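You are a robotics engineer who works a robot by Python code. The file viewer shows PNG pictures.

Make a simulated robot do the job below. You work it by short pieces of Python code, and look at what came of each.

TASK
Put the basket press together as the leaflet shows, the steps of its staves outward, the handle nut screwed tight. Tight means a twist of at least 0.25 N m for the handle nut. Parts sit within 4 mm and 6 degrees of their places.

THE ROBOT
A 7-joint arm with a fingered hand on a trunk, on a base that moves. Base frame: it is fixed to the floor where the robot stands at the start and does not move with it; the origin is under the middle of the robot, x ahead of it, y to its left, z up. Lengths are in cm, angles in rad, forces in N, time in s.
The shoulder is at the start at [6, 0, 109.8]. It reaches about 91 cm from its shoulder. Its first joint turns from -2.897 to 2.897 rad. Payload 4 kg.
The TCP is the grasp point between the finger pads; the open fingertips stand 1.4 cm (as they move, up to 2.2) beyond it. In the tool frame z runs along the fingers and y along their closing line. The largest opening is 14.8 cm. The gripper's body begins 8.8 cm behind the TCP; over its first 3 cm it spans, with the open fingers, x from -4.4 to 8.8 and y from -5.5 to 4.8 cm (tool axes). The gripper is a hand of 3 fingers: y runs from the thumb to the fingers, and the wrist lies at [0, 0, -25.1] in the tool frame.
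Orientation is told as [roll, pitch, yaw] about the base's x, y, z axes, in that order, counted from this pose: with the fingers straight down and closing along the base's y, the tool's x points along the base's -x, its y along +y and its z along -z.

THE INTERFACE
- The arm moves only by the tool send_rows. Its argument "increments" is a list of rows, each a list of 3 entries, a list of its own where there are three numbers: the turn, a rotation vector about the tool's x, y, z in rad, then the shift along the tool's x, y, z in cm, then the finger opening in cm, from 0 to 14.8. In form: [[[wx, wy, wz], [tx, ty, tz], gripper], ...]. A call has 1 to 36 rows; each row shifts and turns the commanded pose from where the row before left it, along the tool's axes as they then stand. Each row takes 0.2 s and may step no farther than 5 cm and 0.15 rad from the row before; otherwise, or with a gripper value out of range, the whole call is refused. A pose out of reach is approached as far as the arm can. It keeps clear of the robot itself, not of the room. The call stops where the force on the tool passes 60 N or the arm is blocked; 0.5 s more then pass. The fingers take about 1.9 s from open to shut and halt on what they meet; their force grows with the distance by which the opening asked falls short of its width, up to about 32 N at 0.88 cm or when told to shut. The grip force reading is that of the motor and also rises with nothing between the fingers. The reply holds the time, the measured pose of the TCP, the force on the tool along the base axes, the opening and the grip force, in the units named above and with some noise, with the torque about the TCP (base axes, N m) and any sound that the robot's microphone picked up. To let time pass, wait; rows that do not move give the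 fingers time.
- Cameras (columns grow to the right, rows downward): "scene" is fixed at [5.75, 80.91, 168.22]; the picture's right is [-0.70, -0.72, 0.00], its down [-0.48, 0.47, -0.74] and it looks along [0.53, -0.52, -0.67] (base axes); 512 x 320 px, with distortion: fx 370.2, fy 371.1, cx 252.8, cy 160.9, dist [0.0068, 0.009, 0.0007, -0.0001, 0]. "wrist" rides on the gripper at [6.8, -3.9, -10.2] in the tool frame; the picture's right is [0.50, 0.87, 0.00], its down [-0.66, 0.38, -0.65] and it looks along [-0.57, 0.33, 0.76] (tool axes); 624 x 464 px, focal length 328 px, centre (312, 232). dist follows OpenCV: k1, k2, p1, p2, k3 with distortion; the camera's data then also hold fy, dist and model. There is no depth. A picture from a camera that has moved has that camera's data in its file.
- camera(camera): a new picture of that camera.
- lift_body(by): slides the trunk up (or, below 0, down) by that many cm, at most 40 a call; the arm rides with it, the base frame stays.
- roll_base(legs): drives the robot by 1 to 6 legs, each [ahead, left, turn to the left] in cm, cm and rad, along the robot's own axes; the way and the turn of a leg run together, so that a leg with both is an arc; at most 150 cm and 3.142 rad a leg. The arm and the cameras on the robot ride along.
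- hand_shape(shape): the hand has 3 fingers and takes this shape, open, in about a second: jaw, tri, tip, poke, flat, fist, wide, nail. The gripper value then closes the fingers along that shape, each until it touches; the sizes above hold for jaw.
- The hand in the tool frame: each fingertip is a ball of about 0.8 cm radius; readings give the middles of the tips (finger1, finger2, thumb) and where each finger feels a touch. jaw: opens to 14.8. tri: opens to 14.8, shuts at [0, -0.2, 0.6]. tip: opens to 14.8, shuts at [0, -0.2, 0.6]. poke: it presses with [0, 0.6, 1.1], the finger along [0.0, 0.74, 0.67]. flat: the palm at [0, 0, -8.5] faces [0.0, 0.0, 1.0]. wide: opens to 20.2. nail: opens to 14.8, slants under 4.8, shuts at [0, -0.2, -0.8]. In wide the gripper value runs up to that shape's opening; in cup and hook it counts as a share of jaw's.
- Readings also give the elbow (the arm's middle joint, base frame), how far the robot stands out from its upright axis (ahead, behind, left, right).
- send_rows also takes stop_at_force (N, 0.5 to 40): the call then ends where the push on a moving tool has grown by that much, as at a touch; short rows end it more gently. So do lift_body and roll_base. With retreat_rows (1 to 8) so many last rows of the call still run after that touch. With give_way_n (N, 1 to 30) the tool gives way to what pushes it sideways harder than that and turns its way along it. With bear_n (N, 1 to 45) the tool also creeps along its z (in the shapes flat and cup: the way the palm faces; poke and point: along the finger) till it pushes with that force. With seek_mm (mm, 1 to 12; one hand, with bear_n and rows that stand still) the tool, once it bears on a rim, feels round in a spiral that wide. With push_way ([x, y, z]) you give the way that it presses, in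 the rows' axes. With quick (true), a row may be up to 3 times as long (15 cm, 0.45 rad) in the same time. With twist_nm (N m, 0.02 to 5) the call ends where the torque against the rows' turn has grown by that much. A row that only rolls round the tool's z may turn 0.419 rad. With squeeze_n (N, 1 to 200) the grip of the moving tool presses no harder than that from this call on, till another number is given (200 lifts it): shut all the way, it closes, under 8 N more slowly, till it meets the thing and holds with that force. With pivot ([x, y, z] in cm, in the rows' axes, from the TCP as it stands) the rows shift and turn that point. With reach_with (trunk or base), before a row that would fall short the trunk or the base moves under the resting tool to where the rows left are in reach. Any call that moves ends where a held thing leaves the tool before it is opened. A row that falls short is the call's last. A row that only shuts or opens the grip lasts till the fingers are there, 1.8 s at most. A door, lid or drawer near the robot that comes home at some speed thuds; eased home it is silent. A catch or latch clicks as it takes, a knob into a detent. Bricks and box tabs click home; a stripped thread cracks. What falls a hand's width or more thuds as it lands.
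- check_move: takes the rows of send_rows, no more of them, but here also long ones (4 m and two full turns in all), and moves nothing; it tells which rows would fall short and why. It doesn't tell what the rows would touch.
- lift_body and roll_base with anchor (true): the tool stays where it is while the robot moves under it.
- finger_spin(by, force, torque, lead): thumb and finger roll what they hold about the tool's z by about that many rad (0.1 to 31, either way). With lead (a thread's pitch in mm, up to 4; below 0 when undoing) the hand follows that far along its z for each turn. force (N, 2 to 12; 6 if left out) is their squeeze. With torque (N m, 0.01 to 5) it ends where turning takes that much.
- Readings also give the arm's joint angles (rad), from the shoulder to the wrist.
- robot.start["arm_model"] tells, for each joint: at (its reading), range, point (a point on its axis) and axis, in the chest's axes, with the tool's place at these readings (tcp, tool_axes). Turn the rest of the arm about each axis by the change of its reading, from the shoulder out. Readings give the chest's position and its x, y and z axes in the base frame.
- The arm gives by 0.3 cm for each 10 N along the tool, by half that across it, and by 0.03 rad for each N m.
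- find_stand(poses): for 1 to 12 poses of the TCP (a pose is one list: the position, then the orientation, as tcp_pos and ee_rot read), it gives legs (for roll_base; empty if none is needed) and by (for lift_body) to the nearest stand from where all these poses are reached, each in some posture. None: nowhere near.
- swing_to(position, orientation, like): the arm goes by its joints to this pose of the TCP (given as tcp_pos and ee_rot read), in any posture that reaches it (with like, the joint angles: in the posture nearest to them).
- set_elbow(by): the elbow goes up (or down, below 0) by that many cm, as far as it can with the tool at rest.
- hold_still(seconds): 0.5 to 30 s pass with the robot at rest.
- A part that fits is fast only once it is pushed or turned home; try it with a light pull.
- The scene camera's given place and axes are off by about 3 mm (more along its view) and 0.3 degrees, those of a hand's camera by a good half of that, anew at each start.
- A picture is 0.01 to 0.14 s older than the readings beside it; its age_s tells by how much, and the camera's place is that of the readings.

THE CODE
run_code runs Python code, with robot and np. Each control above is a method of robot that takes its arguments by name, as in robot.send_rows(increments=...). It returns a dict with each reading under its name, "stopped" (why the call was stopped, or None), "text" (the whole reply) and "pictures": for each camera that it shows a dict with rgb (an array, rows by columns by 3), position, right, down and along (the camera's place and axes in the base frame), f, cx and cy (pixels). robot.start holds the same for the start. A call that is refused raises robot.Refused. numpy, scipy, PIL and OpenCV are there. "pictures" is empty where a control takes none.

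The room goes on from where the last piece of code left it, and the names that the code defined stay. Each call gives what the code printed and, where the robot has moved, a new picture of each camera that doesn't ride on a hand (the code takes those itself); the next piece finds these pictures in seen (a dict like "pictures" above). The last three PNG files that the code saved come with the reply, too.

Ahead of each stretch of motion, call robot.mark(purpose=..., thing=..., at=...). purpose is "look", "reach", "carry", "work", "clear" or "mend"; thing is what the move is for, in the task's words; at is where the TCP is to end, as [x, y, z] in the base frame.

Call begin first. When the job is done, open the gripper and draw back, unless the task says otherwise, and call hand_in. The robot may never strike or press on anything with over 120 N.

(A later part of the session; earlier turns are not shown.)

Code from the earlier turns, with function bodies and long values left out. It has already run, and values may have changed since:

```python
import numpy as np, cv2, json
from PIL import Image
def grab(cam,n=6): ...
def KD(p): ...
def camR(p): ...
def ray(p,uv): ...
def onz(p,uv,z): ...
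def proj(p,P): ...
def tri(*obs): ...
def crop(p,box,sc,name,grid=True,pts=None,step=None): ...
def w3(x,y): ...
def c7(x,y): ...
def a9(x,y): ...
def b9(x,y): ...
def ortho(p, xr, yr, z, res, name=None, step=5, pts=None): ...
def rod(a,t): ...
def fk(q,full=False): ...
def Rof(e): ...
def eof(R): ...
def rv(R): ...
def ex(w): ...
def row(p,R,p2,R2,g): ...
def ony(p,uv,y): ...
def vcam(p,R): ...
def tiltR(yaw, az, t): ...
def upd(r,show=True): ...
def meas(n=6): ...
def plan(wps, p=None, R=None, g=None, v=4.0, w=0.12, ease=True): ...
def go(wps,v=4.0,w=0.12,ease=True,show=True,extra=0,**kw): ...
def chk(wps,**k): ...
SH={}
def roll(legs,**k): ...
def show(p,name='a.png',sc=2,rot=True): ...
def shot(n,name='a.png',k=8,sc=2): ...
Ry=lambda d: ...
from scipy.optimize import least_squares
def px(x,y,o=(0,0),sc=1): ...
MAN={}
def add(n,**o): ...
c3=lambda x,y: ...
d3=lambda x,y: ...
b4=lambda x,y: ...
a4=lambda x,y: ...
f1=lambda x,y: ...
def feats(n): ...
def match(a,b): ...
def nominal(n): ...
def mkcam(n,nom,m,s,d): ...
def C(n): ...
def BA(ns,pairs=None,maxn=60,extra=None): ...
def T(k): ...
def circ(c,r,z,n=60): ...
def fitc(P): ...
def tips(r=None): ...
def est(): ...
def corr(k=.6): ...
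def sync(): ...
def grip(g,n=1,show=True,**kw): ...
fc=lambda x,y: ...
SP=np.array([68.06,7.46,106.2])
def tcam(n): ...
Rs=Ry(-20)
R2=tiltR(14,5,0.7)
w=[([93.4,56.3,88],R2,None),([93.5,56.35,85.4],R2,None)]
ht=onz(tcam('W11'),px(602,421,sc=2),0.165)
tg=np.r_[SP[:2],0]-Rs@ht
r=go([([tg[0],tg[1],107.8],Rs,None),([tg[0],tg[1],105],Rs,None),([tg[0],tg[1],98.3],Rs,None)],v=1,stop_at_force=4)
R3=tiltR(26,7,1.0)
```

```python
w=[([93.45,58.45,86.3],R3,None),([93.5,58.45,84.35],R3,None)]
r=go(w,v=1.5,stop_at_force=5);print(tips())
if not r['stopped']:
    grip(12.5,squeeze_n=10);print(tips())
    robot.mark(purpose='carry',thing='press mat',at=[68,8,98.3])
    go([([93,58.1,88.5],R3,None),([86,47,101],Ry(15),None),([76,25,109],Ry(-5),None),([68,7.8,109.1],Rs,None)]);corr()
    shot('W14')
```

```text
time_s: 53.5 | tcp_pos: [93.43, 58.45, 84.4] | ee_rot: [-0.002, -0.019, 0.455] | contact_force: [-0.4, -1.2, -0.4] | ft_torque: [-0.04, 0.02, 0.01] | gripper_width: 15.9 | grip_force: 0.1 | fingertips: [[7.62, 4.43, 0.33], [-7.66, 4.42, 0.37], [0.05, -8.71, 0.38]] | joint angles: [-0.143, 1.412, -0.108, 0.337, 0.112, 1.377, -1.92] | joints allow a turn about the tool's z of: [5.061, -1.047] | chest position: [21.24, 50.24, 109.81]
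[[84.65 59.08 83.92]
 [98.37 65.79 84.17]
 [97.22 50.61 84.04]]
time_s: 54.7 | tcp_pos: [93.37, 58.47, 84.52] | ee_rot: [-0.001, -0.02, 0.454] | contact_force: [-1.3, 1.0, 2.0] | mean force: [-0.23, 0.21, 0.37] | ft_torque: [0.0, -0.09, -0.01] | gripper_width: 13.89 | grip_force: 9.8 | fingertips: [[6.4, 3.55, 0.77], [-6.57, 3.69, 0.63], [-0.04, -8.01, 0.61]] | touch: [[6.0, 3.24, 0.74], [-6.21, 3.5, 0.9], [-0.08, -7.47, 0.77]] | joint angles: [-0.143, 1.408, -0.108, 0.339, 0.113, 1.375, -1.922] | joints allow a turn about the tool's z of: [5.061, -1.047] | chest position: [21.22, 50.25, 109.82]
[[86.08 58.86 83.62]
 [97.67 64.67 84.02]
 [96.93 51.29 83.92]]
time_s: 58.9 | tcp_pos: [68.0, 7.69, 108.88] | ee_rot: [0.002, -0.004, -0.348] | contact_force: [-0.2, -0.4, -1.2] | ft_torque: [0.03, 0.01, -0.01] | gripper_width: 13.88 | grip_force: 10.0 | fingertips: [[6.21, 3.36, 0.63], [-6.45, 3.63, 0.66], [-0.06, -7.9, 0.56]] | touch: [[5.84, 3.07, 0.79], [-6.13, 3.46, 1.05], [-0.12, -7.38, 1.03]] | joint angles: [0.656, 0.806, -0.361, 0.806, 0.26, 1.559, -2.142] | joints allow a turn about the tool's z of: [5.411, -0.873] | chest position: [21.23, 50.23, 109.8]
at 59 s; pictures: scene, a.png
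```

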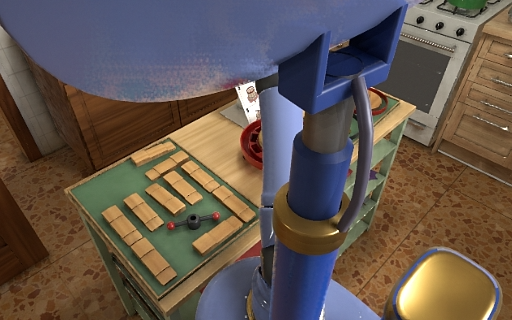

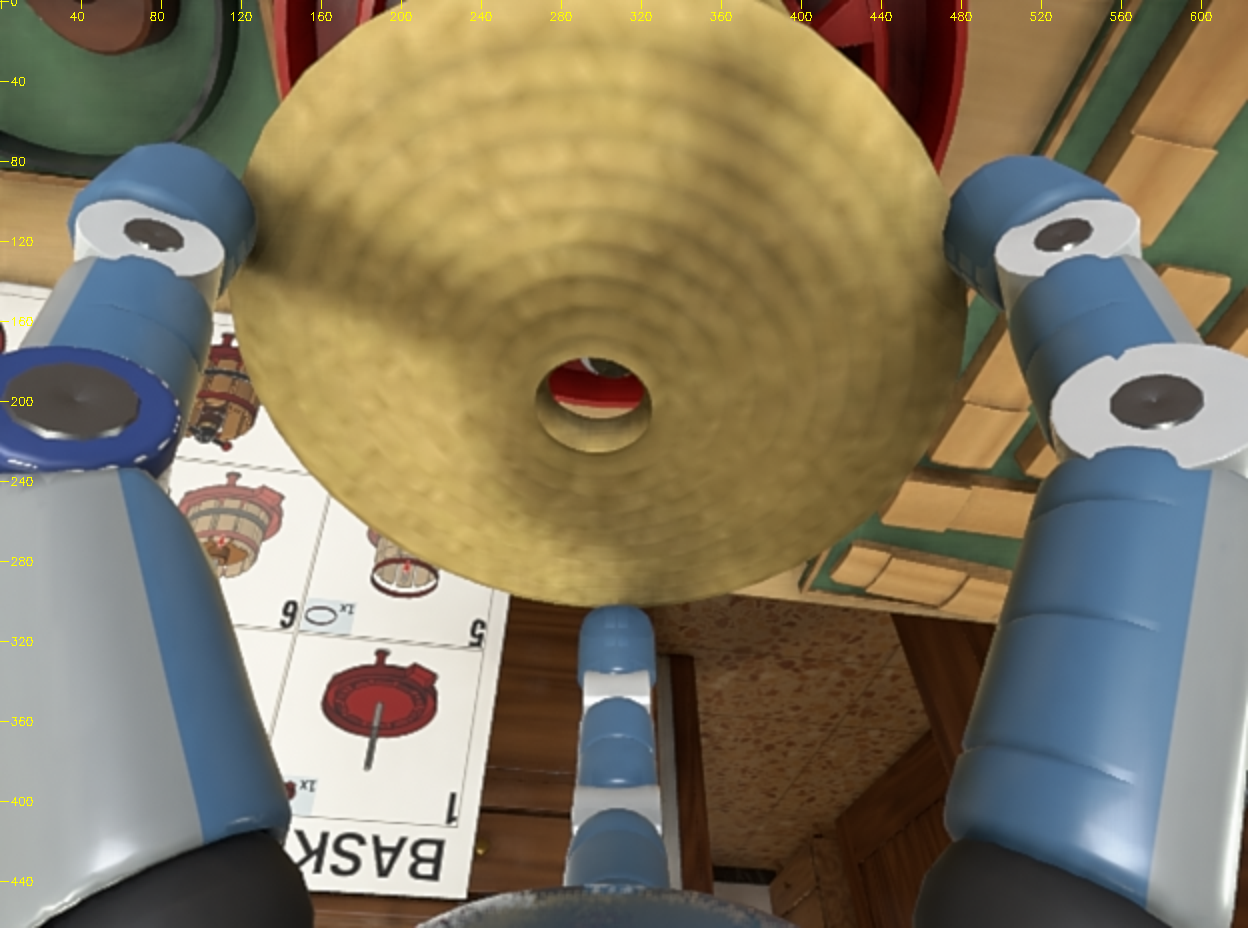

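```python
ht=onz(tcam('W14'),px(594,405,sc=2),0.65);print(ht)
tg=np.r_[SP[:2],0]-Rs@ht
r=go([([tg[0],tg[1],108.3],Rs,None),([tg[0],tg[1],105],Rs,None),([tg[0],tg[1],98.4],Rs,None)],v=1,stop_at_force=4)
shot('W15')
c=C('W12');crop(c,(280,30,340,100),10,'b.png',pts=proj(c,circ(SP,1.17,91.8,24)))
c=C('W9');crop(c,(280,30,340,100),10,'c.png',pts=proj(c,circ(SP,1.17,90.6,24)))
```

```text
[-0.24011582 -0.48274472  0.65      ]
time_s: 62.4 | tcp_pos: [67.96, 8.04, 102.54] | ee_rot: [0.002, -0.002, -0.348] | contact_force: [-0.4, -0.5, 0.3] | ft_torque: [0.01, 0.01, 0.01] | gripper_width: 10.33 | grip_force: 9.9 | fingertips: [[4.45, 2.46, 0.81], [-4.22, 2.44, 0.75], [-0.01, -6.34, 0.91]] | joint angles: [0.632, 0.801, -0.344, 1.012, 0.251, 1.363, -2.155] | joints allow a turn about the tool's z of: [5.411, -1.047] | chest position: [21.24, 50.22, 109.8] | stopped in row 9: the force on the tool changed by as much as was asked; the commanded pose now lies on the row's line, as far along as the tool got
STOPPED stopped in row 9: the force on the tool changed by as much as was asked; the commanded pose now lies on the row's line, as far along as the tool got
at 63 s; pictures: scene, a.png, b.png, c.png
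```

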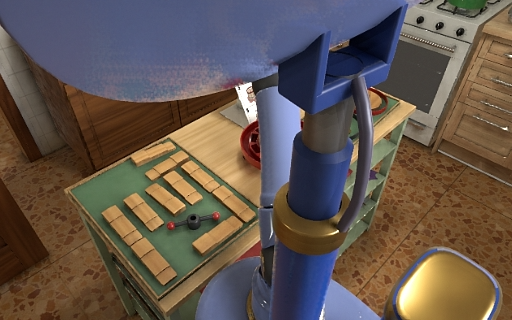

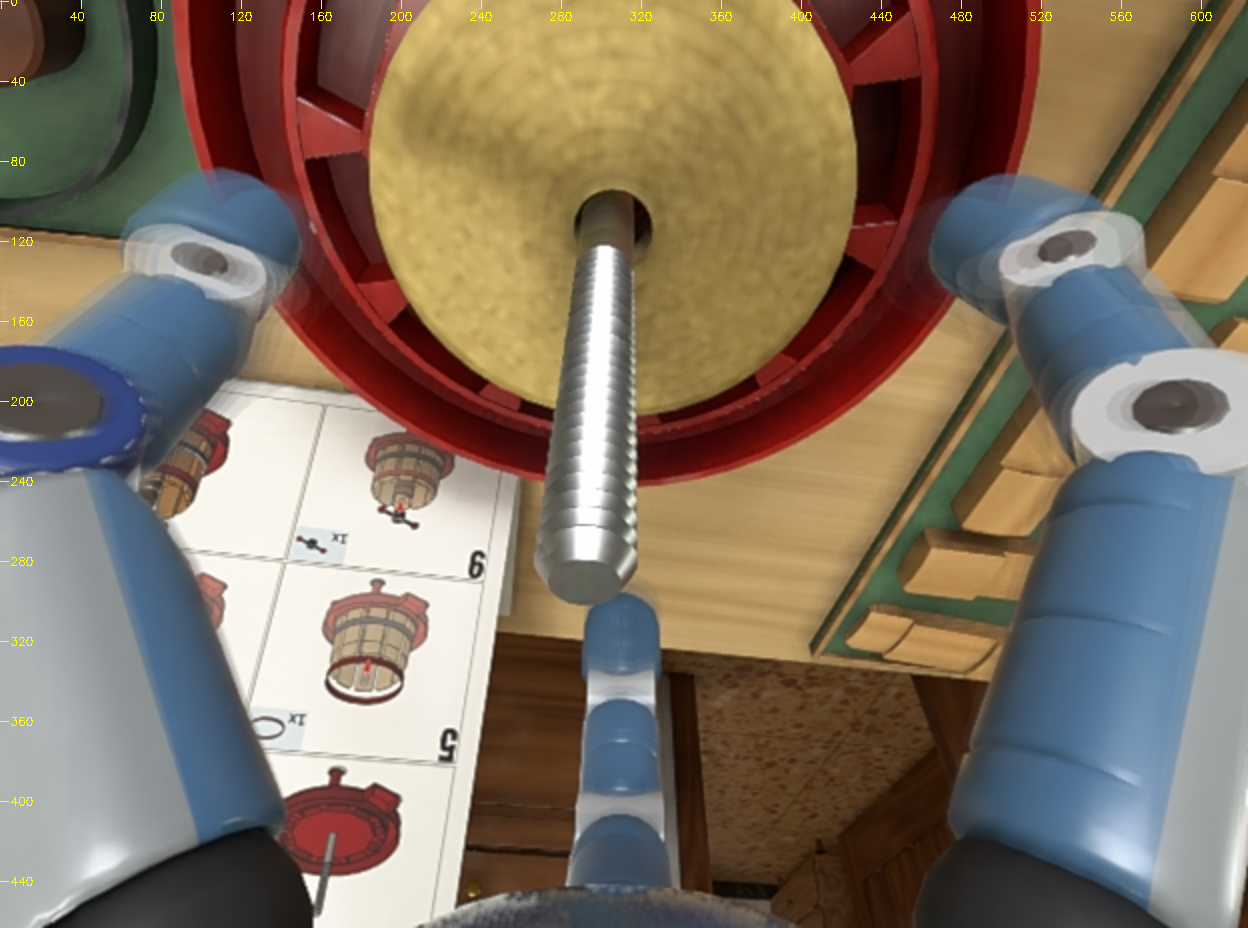

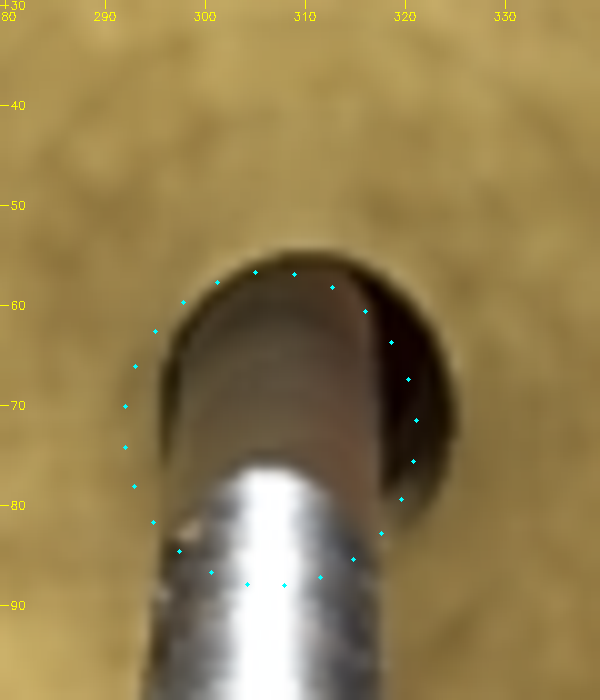

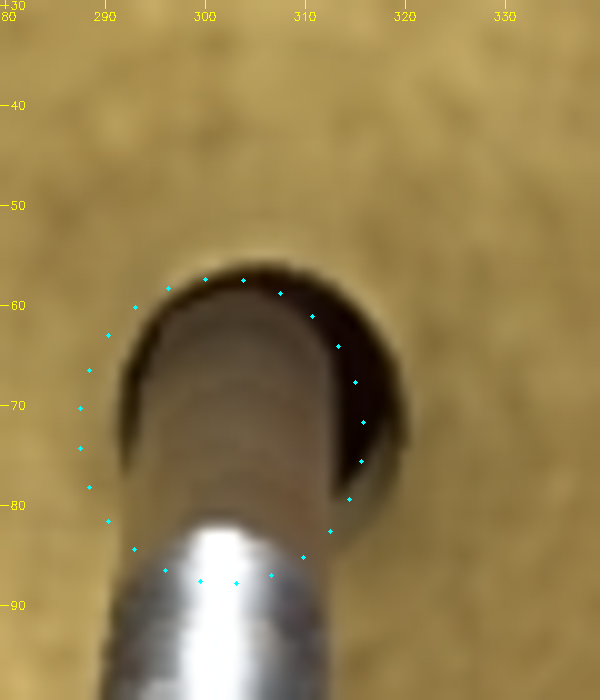

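```python
shot('W15',None);sync()
MAN['sp']['W15']=px(585,581,sc=2)
ns=['W0','W1','W2','W3','W4','W5','W7','W8','W9','W10','W12','W13','W15','S0']
_match=match
def match(a,b):
    m=_match(a,b)
    out=[]
    for o in m:
        X=tri(*[(SH[n],u) for n,u in o.items()])[0]
        if (np.hypot(X[0]-93.7,X[1]-56.3)<11 and X[2]>82) or (np.hypot(X[0]-68,X[1]-7.5)<8.5 and X[2]>85): continue
        if any(np.linalg.norm(X-SH[n]['position'])<14 for n in o): continue
        out.append(o)
    return out
X=BA(ns,maxn=30)
print(T('sp'))
ortho(C('W9'),(60,82),(-5,20),89.4,44,'a.png',step=2);ortho(C('W15'),(60,82),(-5,20),89.4,44,'b.png',step=2);ortho(C('S0'),(56,80),(-5,20),89.4,44,'c.png',step=2);
```

```text
med res 0.14 mount [0.0019 0.1569 0.0232 0.0003 0.0016 0.0032] [0.0639 0.0828 0.1208 0.0008 0.0008 0.0008] scene [-0.1184  0.1233 -0.0753  0.0085 -0.0018  0.0045]
W0 [-0.02  0.01 -0.04] [ 0.4  0.7 -0. ]; W1 [ 0.03  0.08 -0.06] [ 0.2  0.8 -0.4]; W2 [ 0.   -0.    0.05] [-0.7 -1.  -0.6]; W3 [-0.09  0.    0.01] [-0.2  0.1  0.4]; W4 [-0.01  0.05  0.06] [0.9 0.6 0.4]; W5 [-0.02 -0.   -0.01] [-0.7 -0.4 -0.4]; W7 [-0.04 -0.06  0.04] [ 0.4 -0.7  0.1]; W8 [ 0.04 -0.04  0.02] [ 0.5 -0.7  0.1]; W9 [ 0.01 -0.06  0.  ] [-0.7  0.9 -0.4]; W10 [ 0.09  0.   -0.01] [ 0.  -0.2  0.5]; W12 [ 0.05  0.01 -0.  ] [ 0.4 -0.7 -0.1]; W13 [ 0.   -0.03 -0.02] [-0.2  0.5 -0.4]; W15 [-0.03  0.03 -0.03] [-1.4  0.7  0.7]; 
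(array([ 68.02,   7.57, 106.31]), [0.06, 0.02, 0.07, 0.01, 0.02, 0.03])
at 63 s; pictures: a.png, b.png, c.png
```

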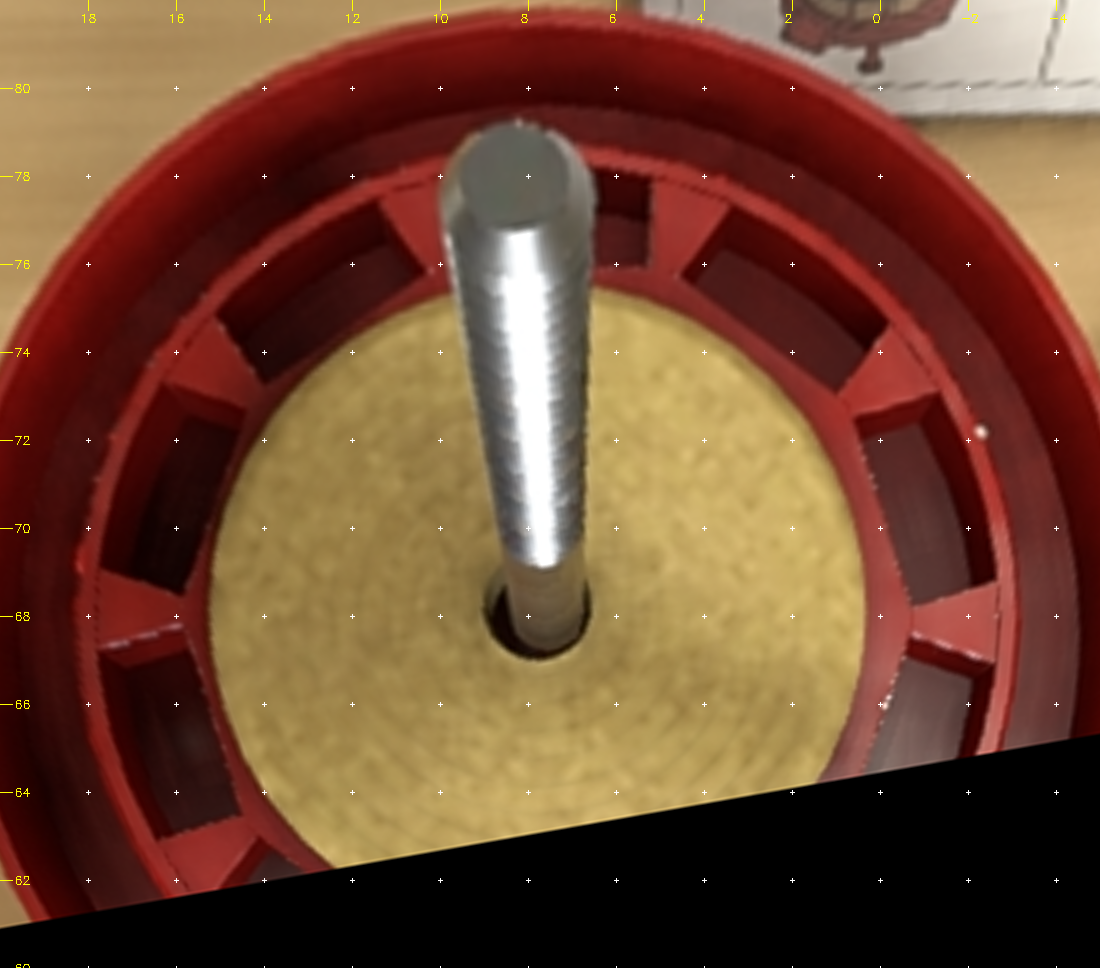

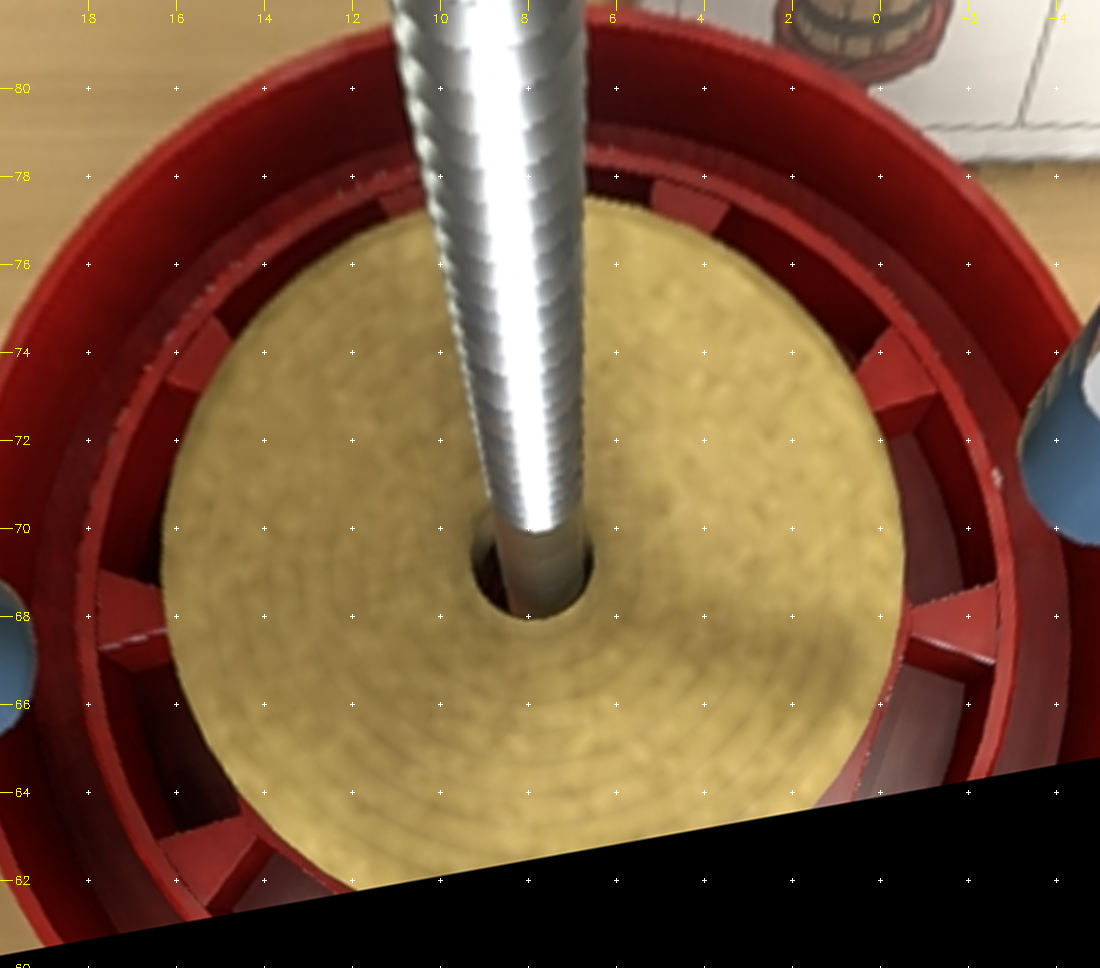

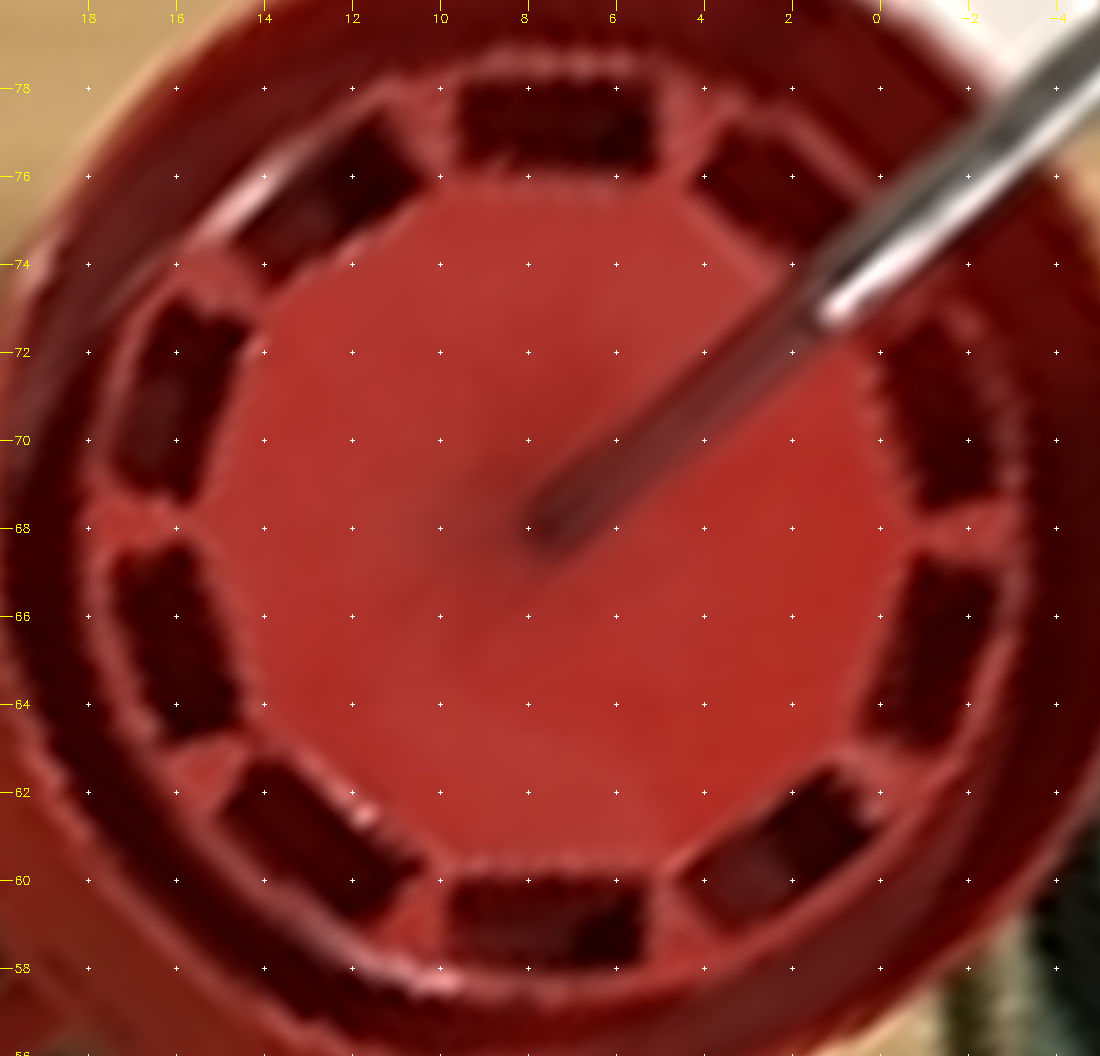

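```python
for k in ('A1r','A1l','B1r','B1l','A2r','A2l','B2l','F1'):
    print(k,tri(*[(C(n),u) for n,u in MAN[k].items() if n!='S0']))
P=np.array([(75.91,5.27),(75.73,4.5),(73.07,.95),(72.45,.52),(68.16,-.75),(67.5,-.68),(67.73,15.84),(68.43,15.8),(72.68,14.41),(73.25,13.98),(75.82,10.3)])
ks=[(0,-1),(-1,1),(-1,-1),(-2,1),(-2,-1),(-3,1),(3,-1),(2,1),(2,-1),(1,1),(1,-1)]
def f(x): return np.concatenate([x[:2]+ex([0,0,np.radians(36*k+x[2])])[:2,:2]@[x[3],s*x[4]]-p for (k,s),p in zip(ks,P)])
s=least_squares(f,[68,7.5,0,8,2.2]);print(s.x.round(3),np.abs(s.fun).max())
SM=dict(L=14.8,W=2.1,u1=5.0,u2=11.8,h=[1.72,1.28,.88],c=.23,z0=82.85)
def sedges(M=None):
    M=M or SM;L,W,u1,u2,h,c=[M[k] for k in('L','W','u1','u2','h','c')];E=[]
    for s in(-1,1):
        E+=[[(.4,s*W,0),(L-.5,s*W,0)],[(.4,s*W,h[0]),(u1,s*W,h[0])],[(u1,s*W,h[1]),(u2,s*W,h[1])],[(u2,s*W,h[2]),(L-.5,s*W,h[2])]]
    for u,hh in((u1,h[0]),(u2,h[1]),(.4,h[0])):
        E.append([(u,v,hh+c*(1-(v/W)**2)) for v in np.linspace(-W,W,7)])
    E+=[[(0,-W+.2,.2),(0,W-.2,.2)],[(0,-W+.2,h[0]-.2),(0,0,h[0]-.2+c),(0,W-.2,h[0]-.2)],[(L,-W+.3,0),(L,W-.3,0)],[(L,-W+.3,h[2]-.3),(0+L,0,h[2]-.3+c),(L,W-.3,h[2]-.3)]]
    return [np.array(e,float) for e in E]
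def lie(x,y,a):  # thick end (x,y), direction to thin end a deg -> origin, axes (u,v,w)
    return np.array([x,y,SM['z0']]),ex([0,0,np.radians(a)])
def overlay(c,box,sc,name,edges,col=(0,255,255)):
    crop(c,box,sc,name);im=np.array(Image.open(name))
    for e in edges:
        pts=np.concatenate([np.linspace(e[i],e[i+1],max(2,int(np.linalg.norm(e[i+1]-e[i])/.35))) for i in range(len(e)-1)])
        if ((pts-c['position'])@c['along']).min()<1: continue
        for u,v in proj(c,pts):
            if abs(u)<3000 and abs(v)<3000: cv2.circle(im,(int(round((u-box[0]+.5)*sc)),int(round((v-box[1]+.5)*sc))),1,col,-1)
    Image.fromarray(im).save(name)
def splace(o,R): return [o+e@R.T for e in sedges()]
STV={'A':(85.5,62.25,180),'B':(85.5,55.25,180),'C':(70.7,47.6,1.3),'D':(85.55,41.2,180),'E':(85.6,34.25,180),'I':(89.8,31.3,90.5),'J':(99.1,46.1,266)}
E=sum([splace(*lie(*v)) for v in STV.values()],[])
overlay(C('W4'),(312,0,624,232),4.5,'a.png',E);overlay(C('W3'),(80,0,400,232),4.5,'b.png',E);overlay(C('W3'),(290,0,624,232),4.5,'c.png',E)
```

```text
A1r (array([80.41, 60.02, 84.91]), [0.01, 0.01])
A1l (array([80.34, 64.43, 84.78]), [0.01, 0.01])
B1r (array([80.42, 53.09, 84.74]), [0.0, 0.0])
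B1l (array([80.4 , 57.4 , 84.84]), [0.01, 0.01])
A2r (array([73.59, 60.1 , 84.25]), [0.01, 0.01])
A2l (array([73.6 , 64.33, 84.36]), [0.0, 0.0])
B2l (array([73.62, 57.43, 84.22]), [0.02, 0.02])
F1 (array([100.78,  40.81,  84.86]), [0.0, 0.0])
[67.974  7.548 -0.885  7.998  2.222] 0.06768851590992497
at 63 s; pictures: a.png, b.png, c.png
```

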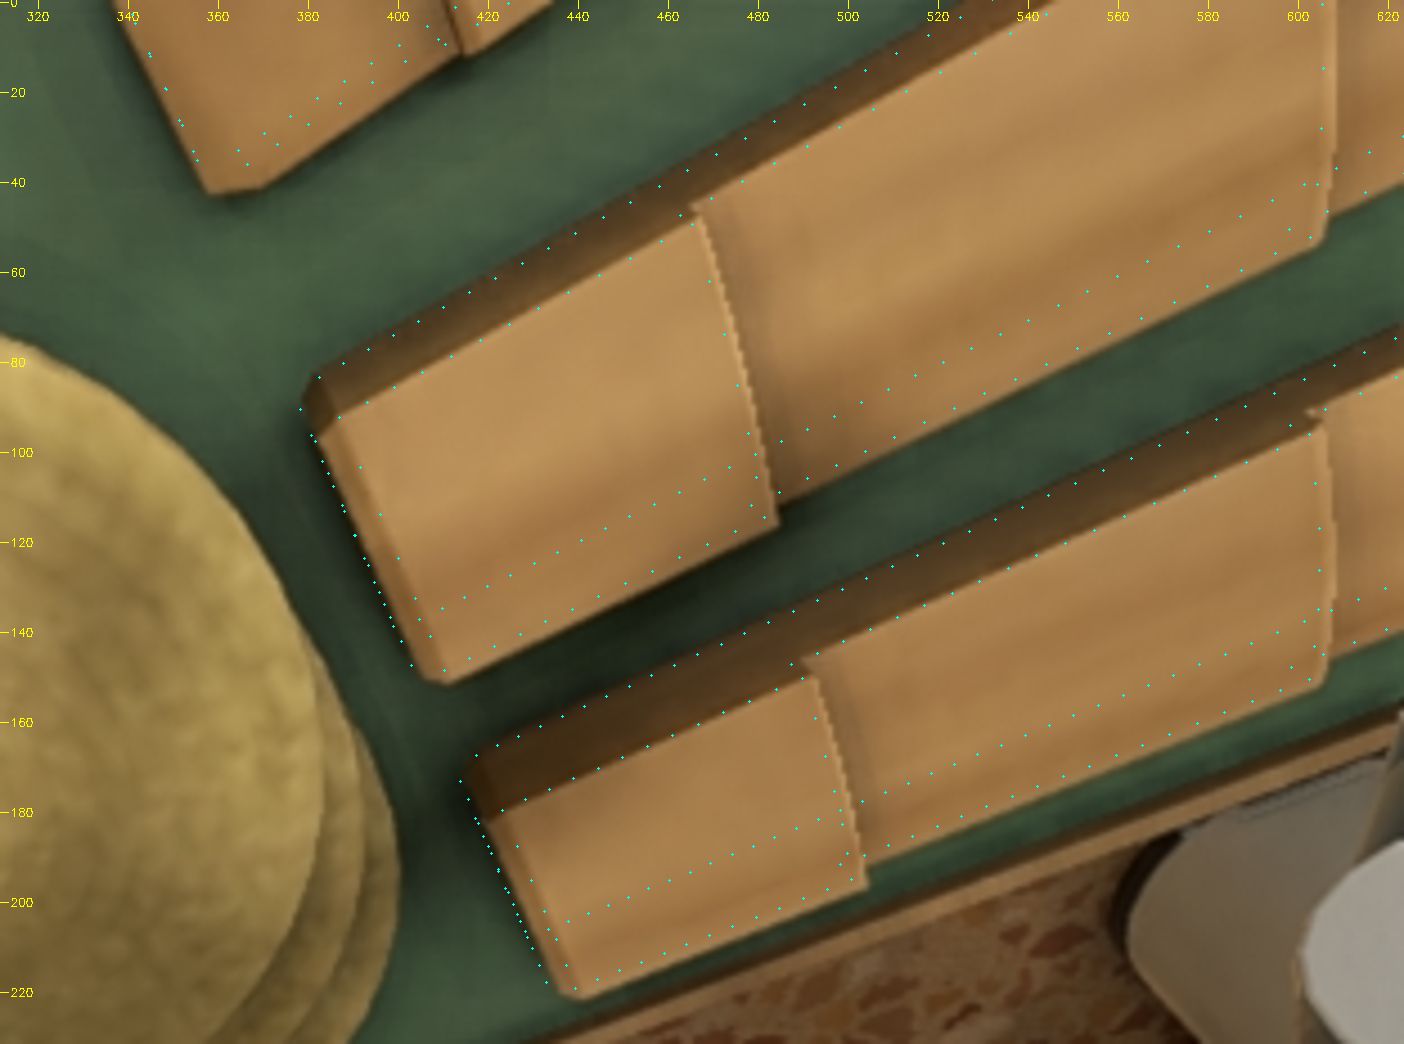

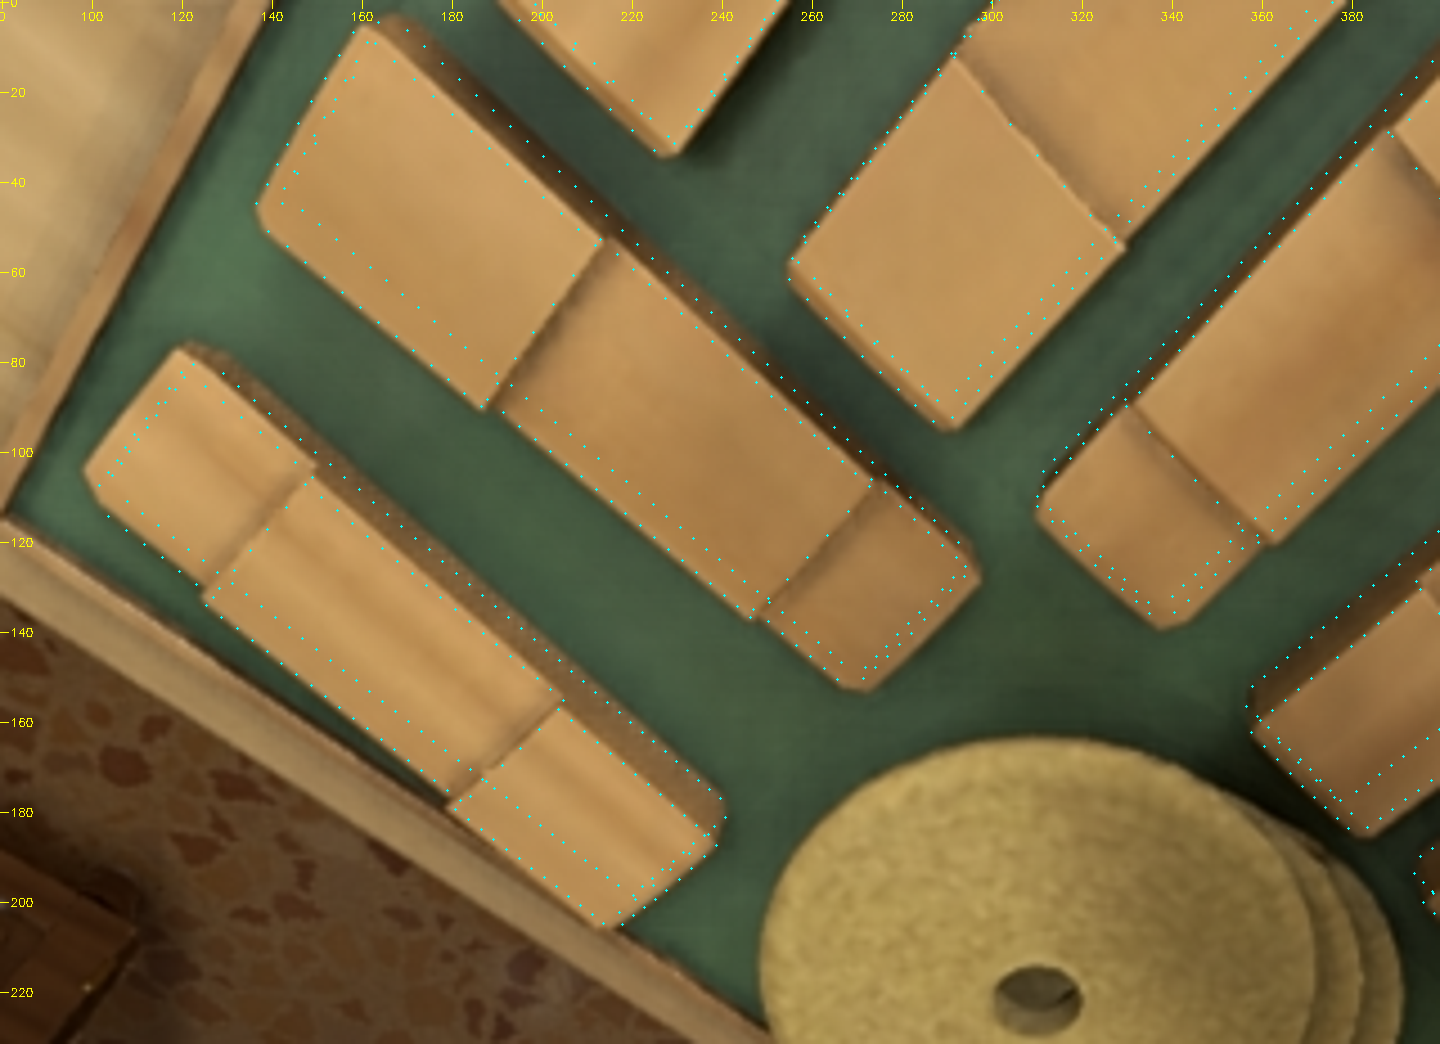

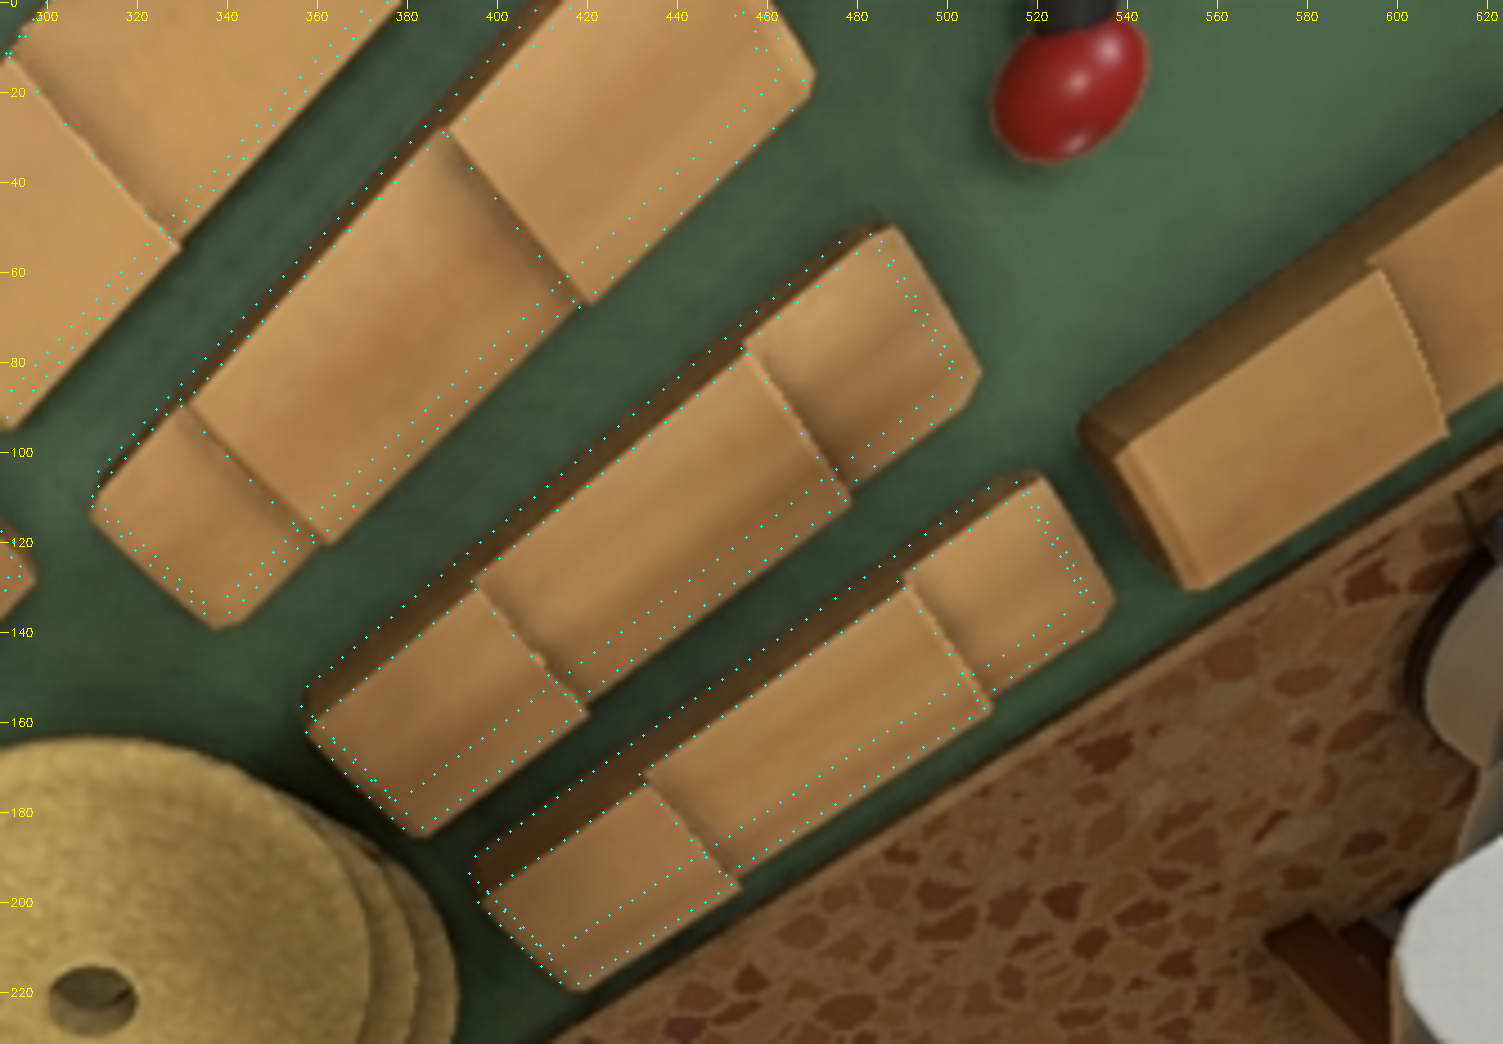

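```python
from scipy.ndimage import map_coordinates
SM=dict(L=15.0,W=2.14,u1=5.0,u2=11.85,h=[1.85,1.35,.95],c=.23,z0=82.9,cb=(.4,.2),ct=(.6,.3))
def pieces(M=None):
    M=M or SM;L,W,u1,u2,h,c=[M[k] for k in('L','W','u1','u2','h','c')]
    def sec(u,hh,d=0,di=0): return [(u,-W+d,di),(u,W-d,di)]+[(u,v*(W-d),hh-d+c*(1-v*v)) for v in np.linspace(-1,1,5)]
    return [np.array(sec(0,h[0],M['cb'][1],M['cb'][1])+sec(M['cb'][0],h[0])+sec(u1,h[0])),np.array(sec(u1,h[1])+sec(u2,h[1])),np.array(sec(u2,h[2])+sec(L-M['ct'][0],h[2])+sec(L,h[2],M['ct'][1]))]
def pj(c,P):
    Q=(P-c['position'])@np.array([c['right'],c['down'],c['along']]).T;x=Q[:,:2]/Q[:,2:];K,D=KD(c)
    if D.any(): return proj(c,P)
    return x*c['f']+[c['cx'],c['cy']]
def sil(c,o,R,M=None,step=2.5):
    ps=pieces(M);U=[pj(c,o+p@R.T).astype(np.float32) for p in ps];H=[cv2.convexHull(u,returnPoints=False)[:,0] for u in U];out=[];off=np.cumsum([0]+[len(p) for p in ps])
    for k,(u,h) in enumerate(zip(U,H)):
        cen=u[h].mean(0)
        for a,b in zip(h,np.roll(h,-1)):
            d=u[b]-u[a];l=np.linalg.norm(d)
            if l<1.5 or l>900: continue
            n=np.array([d[1],-d[0]])/l;n*=np.sign(n@(u[a]-cen));m=max(1,int(l/step))
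            for t in (np.arange(m)+.5)/m:
                q=u[a]+t*d+n*.3
                if any(cv2.pointPolygonTest(U[j][H[j]],(float(q[0]),float(q[1])),False)>=0 for j in range(3) if j!=k): continue
                out.append((off[k]+a,off[k]+b,t,n[0],n[1]))
    return np.array(out)
def spts(c,o,R,S,M=None):
    V=np.concatenate(pieces(M));t=S[:,2:3];return pj(c,o+(V[S[:,0].astype(int)]*(1-t)+V[S[:,1].astype(int)]*t)@R.T)
def iswood(c):
    r,g,b=c[...,0]+1,c[...,1]+1,c[...,2]+1;return (g/r>.58)&(g/r<.86)&(b/r>.25)&(b/r<.62)&(r>45)
def edges(c,U,N,rng,bg='green'):
    im=c['rgb'].astype(float);s=np.arange(-rng-2,rng+2.01,.25);P=U[:,None]+N[:,None]*s[None,:,None]
    V=np.stack([map_coordinates(im[...,k],[P[...,1],P[...,0]],order=1,cval=-1e3) for k in range(3)],-1)
    if bg=='green':
        F=(V[...,0]-V[...,1])/(V[...,0]+V[...,1]+30);G=(F[:,:-8]-F[:,8:]);ok=(F[:,8:]<.02)&(F[:,:-8]>.04)
    else:
        a,b=V[:,:-8],V[:,8:];G=np.linalg.norm(a-b,axis=-1)/400+np.linalg.norm(a/(a.sum(-1,keepdims=True)+30)-b/(b.sum(-1,keepdims=True)+30),axis=-1)
        ok=np.c_[iswood(V[:,:1]).repeat(2,1),iswood(V[:,:-10])]
    ss=s[4:-4];G=np.where(ok&(abs(ss)<=rng),G,0)*np.exp(-.25*(ss/rng)**2);j=G.argmax(1);g=G.max(1)
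    w=np.clip(G-.6*g[:,None],0,None)*(abs(ss[None]-ss[j][:,None])<1.6);d=(w*ss).sum(1)/(w.sum(1)+1e-9)
    return d,(g>.06)&(V.min((1,2))>-1)
def fit(fun,x0,sig,rngs=(5,3,2,1.5),bg='green',x1=None):
    # fun(x)-> list of (cam,o,R,M)
    x=np.array(x0 if x1 is None else x1,float);x0=np.array(x0,float);sig=np.array(sig,float)
    for rg in rngs:
        D=[]
        for c,o,R,M in fun(x):
            S=sil(c,o,R,M)
            if len(S)==0: D.append(None);continue
            U=spts(c,o,R,S,M);d,ok=edges(c,U,S[:,3:5],rg if c['rgb'].shape[1]>600 else min(rg,2.5),bg);D.append((S[ok],(U+S[:,3:5]*d[:,None])[ok]) if ok.any() else None)
        def res(z): return np.concatenate([((spts(c,o,R,q[0],M)-q[1])*q[0][:,3:5]).sum(1) for (c,o,R,M),q in zip(fun(z),D) if q is not None])
        for it in range(3):
            r=res(x);J=np.stack([(res(x+np.eye(len(x))[k]*sig[k]*1e-2)-r)/(sig[k]*1e-2) for k in range(len(x))],1);w=1/(1+(r/(.25*rg+.2))**2)/1.5**2
            H=(J.T*w)@J+np.diag(1/sig**2);x=x-np.linalg.solve(H,(J.T*w)@r+(x-x0)/sig**2)
    r=res(x);return x,np.sqrt(np.diag(np.linalg.inv(H))),len(r),np.median(abs(r))
def drawfit(c,box,sc,name,poses):
    crop(c,box,sc,name,pts=np.concatenate([spts(c,o,R,sil(c,o,R,step=4)) for o,R in poses]))
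STV={'A':(85.45,62.25,180),'B':(85.45,55.25,180),'C':(70.5,47.75,1.3),'D':(85.5,41.25,180),'E':(85.5,34.25,180),'I':(89.8,31.1,90.5),'J':(99.05,46.0,266)}
views={'A':['W3','W4','W10','W13'],'B':['W3','W4','W10','W13'],'C':['W3','W4'],'D':['W3'],'E':['W3','W9','W12'],'I':['W3','W4','W9','W12'],'J':['W3','W4','W10','W12']}
CC={n:C(n) for n in ns}
def mk(x): return dict(SM,L=x[0],W=x[1],u1=x[2],u2=x[3],h=list(x[4:7]),z0=x[7],cb=(x[8],x[9]),ct=(x[10],x[11]))
def fun(x):
    M=mk(x);return [(CC[n],np.array([x[12+3*i],x[13+3*i],M['z0']]),ex([0,0,np.radians(x[14+3*i])]),M) for i,k in enumerate(STV) for n in views[k]]
x,sd,n,m=fit(fun,np.r_[15,2.14,5,11.85,1.85,1.35,.95,82.9,.4,.2,.6,.3,np.ravel(list(STV.values()))],[.3]*12+[.4,.4,2]*7)
print(x.round(2),sd.round(2),n,m)
SM=mk(x);STV={k:tuple(x[12+3*i:15+3*i].round(2)) for i,k in enumerate(STV)}
drawfit(CC['W4'],(312,0,624,232),4.5,'a.png',[lie(*STV[k]) for k in 'ABC']);drawfit(CC['W3'],(80,0,560,232),3,'b.png',[lie(*STV[k]) for k in STV])
```

```text
[1.5110e+01 2.2300e+00 5.1100e+00 1.1860e+01 1.9200e+00 1.4600e+00
 1.0200e+00 8.2990e+01 3.5000e-01 2.1000e-01 6.6000e-01 3.0000e-01
 8.5430e+01 6.2230e+01 1.8043e+02 8.5480e+01 5.5260e+01 1.8045e+02
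 7.0560e+01 4.7440e+01 2.7400e+00 8.5570e+01 4.1300e+01 1.7997e+02
 8.5650e+01 3.4320e+01 1.8079e+02 8.9640e+01 3.1340e+01 9.0300e+01
 9.9040e+01 4.6040e+01 2.6471e+02] [0.02 0.01 0.03 0.04 0.04 0.03 0.04 0.03 0.04 0.02 0.08 0.04 0.01 0.02
 0.1  0.01 0.01 0.11 0.02 0.03 0.14 0.03 0.03 0.3  0.03 0.03 0.22 0.02
 0.02 0.13 0.02 0.01 0.15] 2340 0.20894951256297556
at 63 s; pictures: a.png, b.png
```

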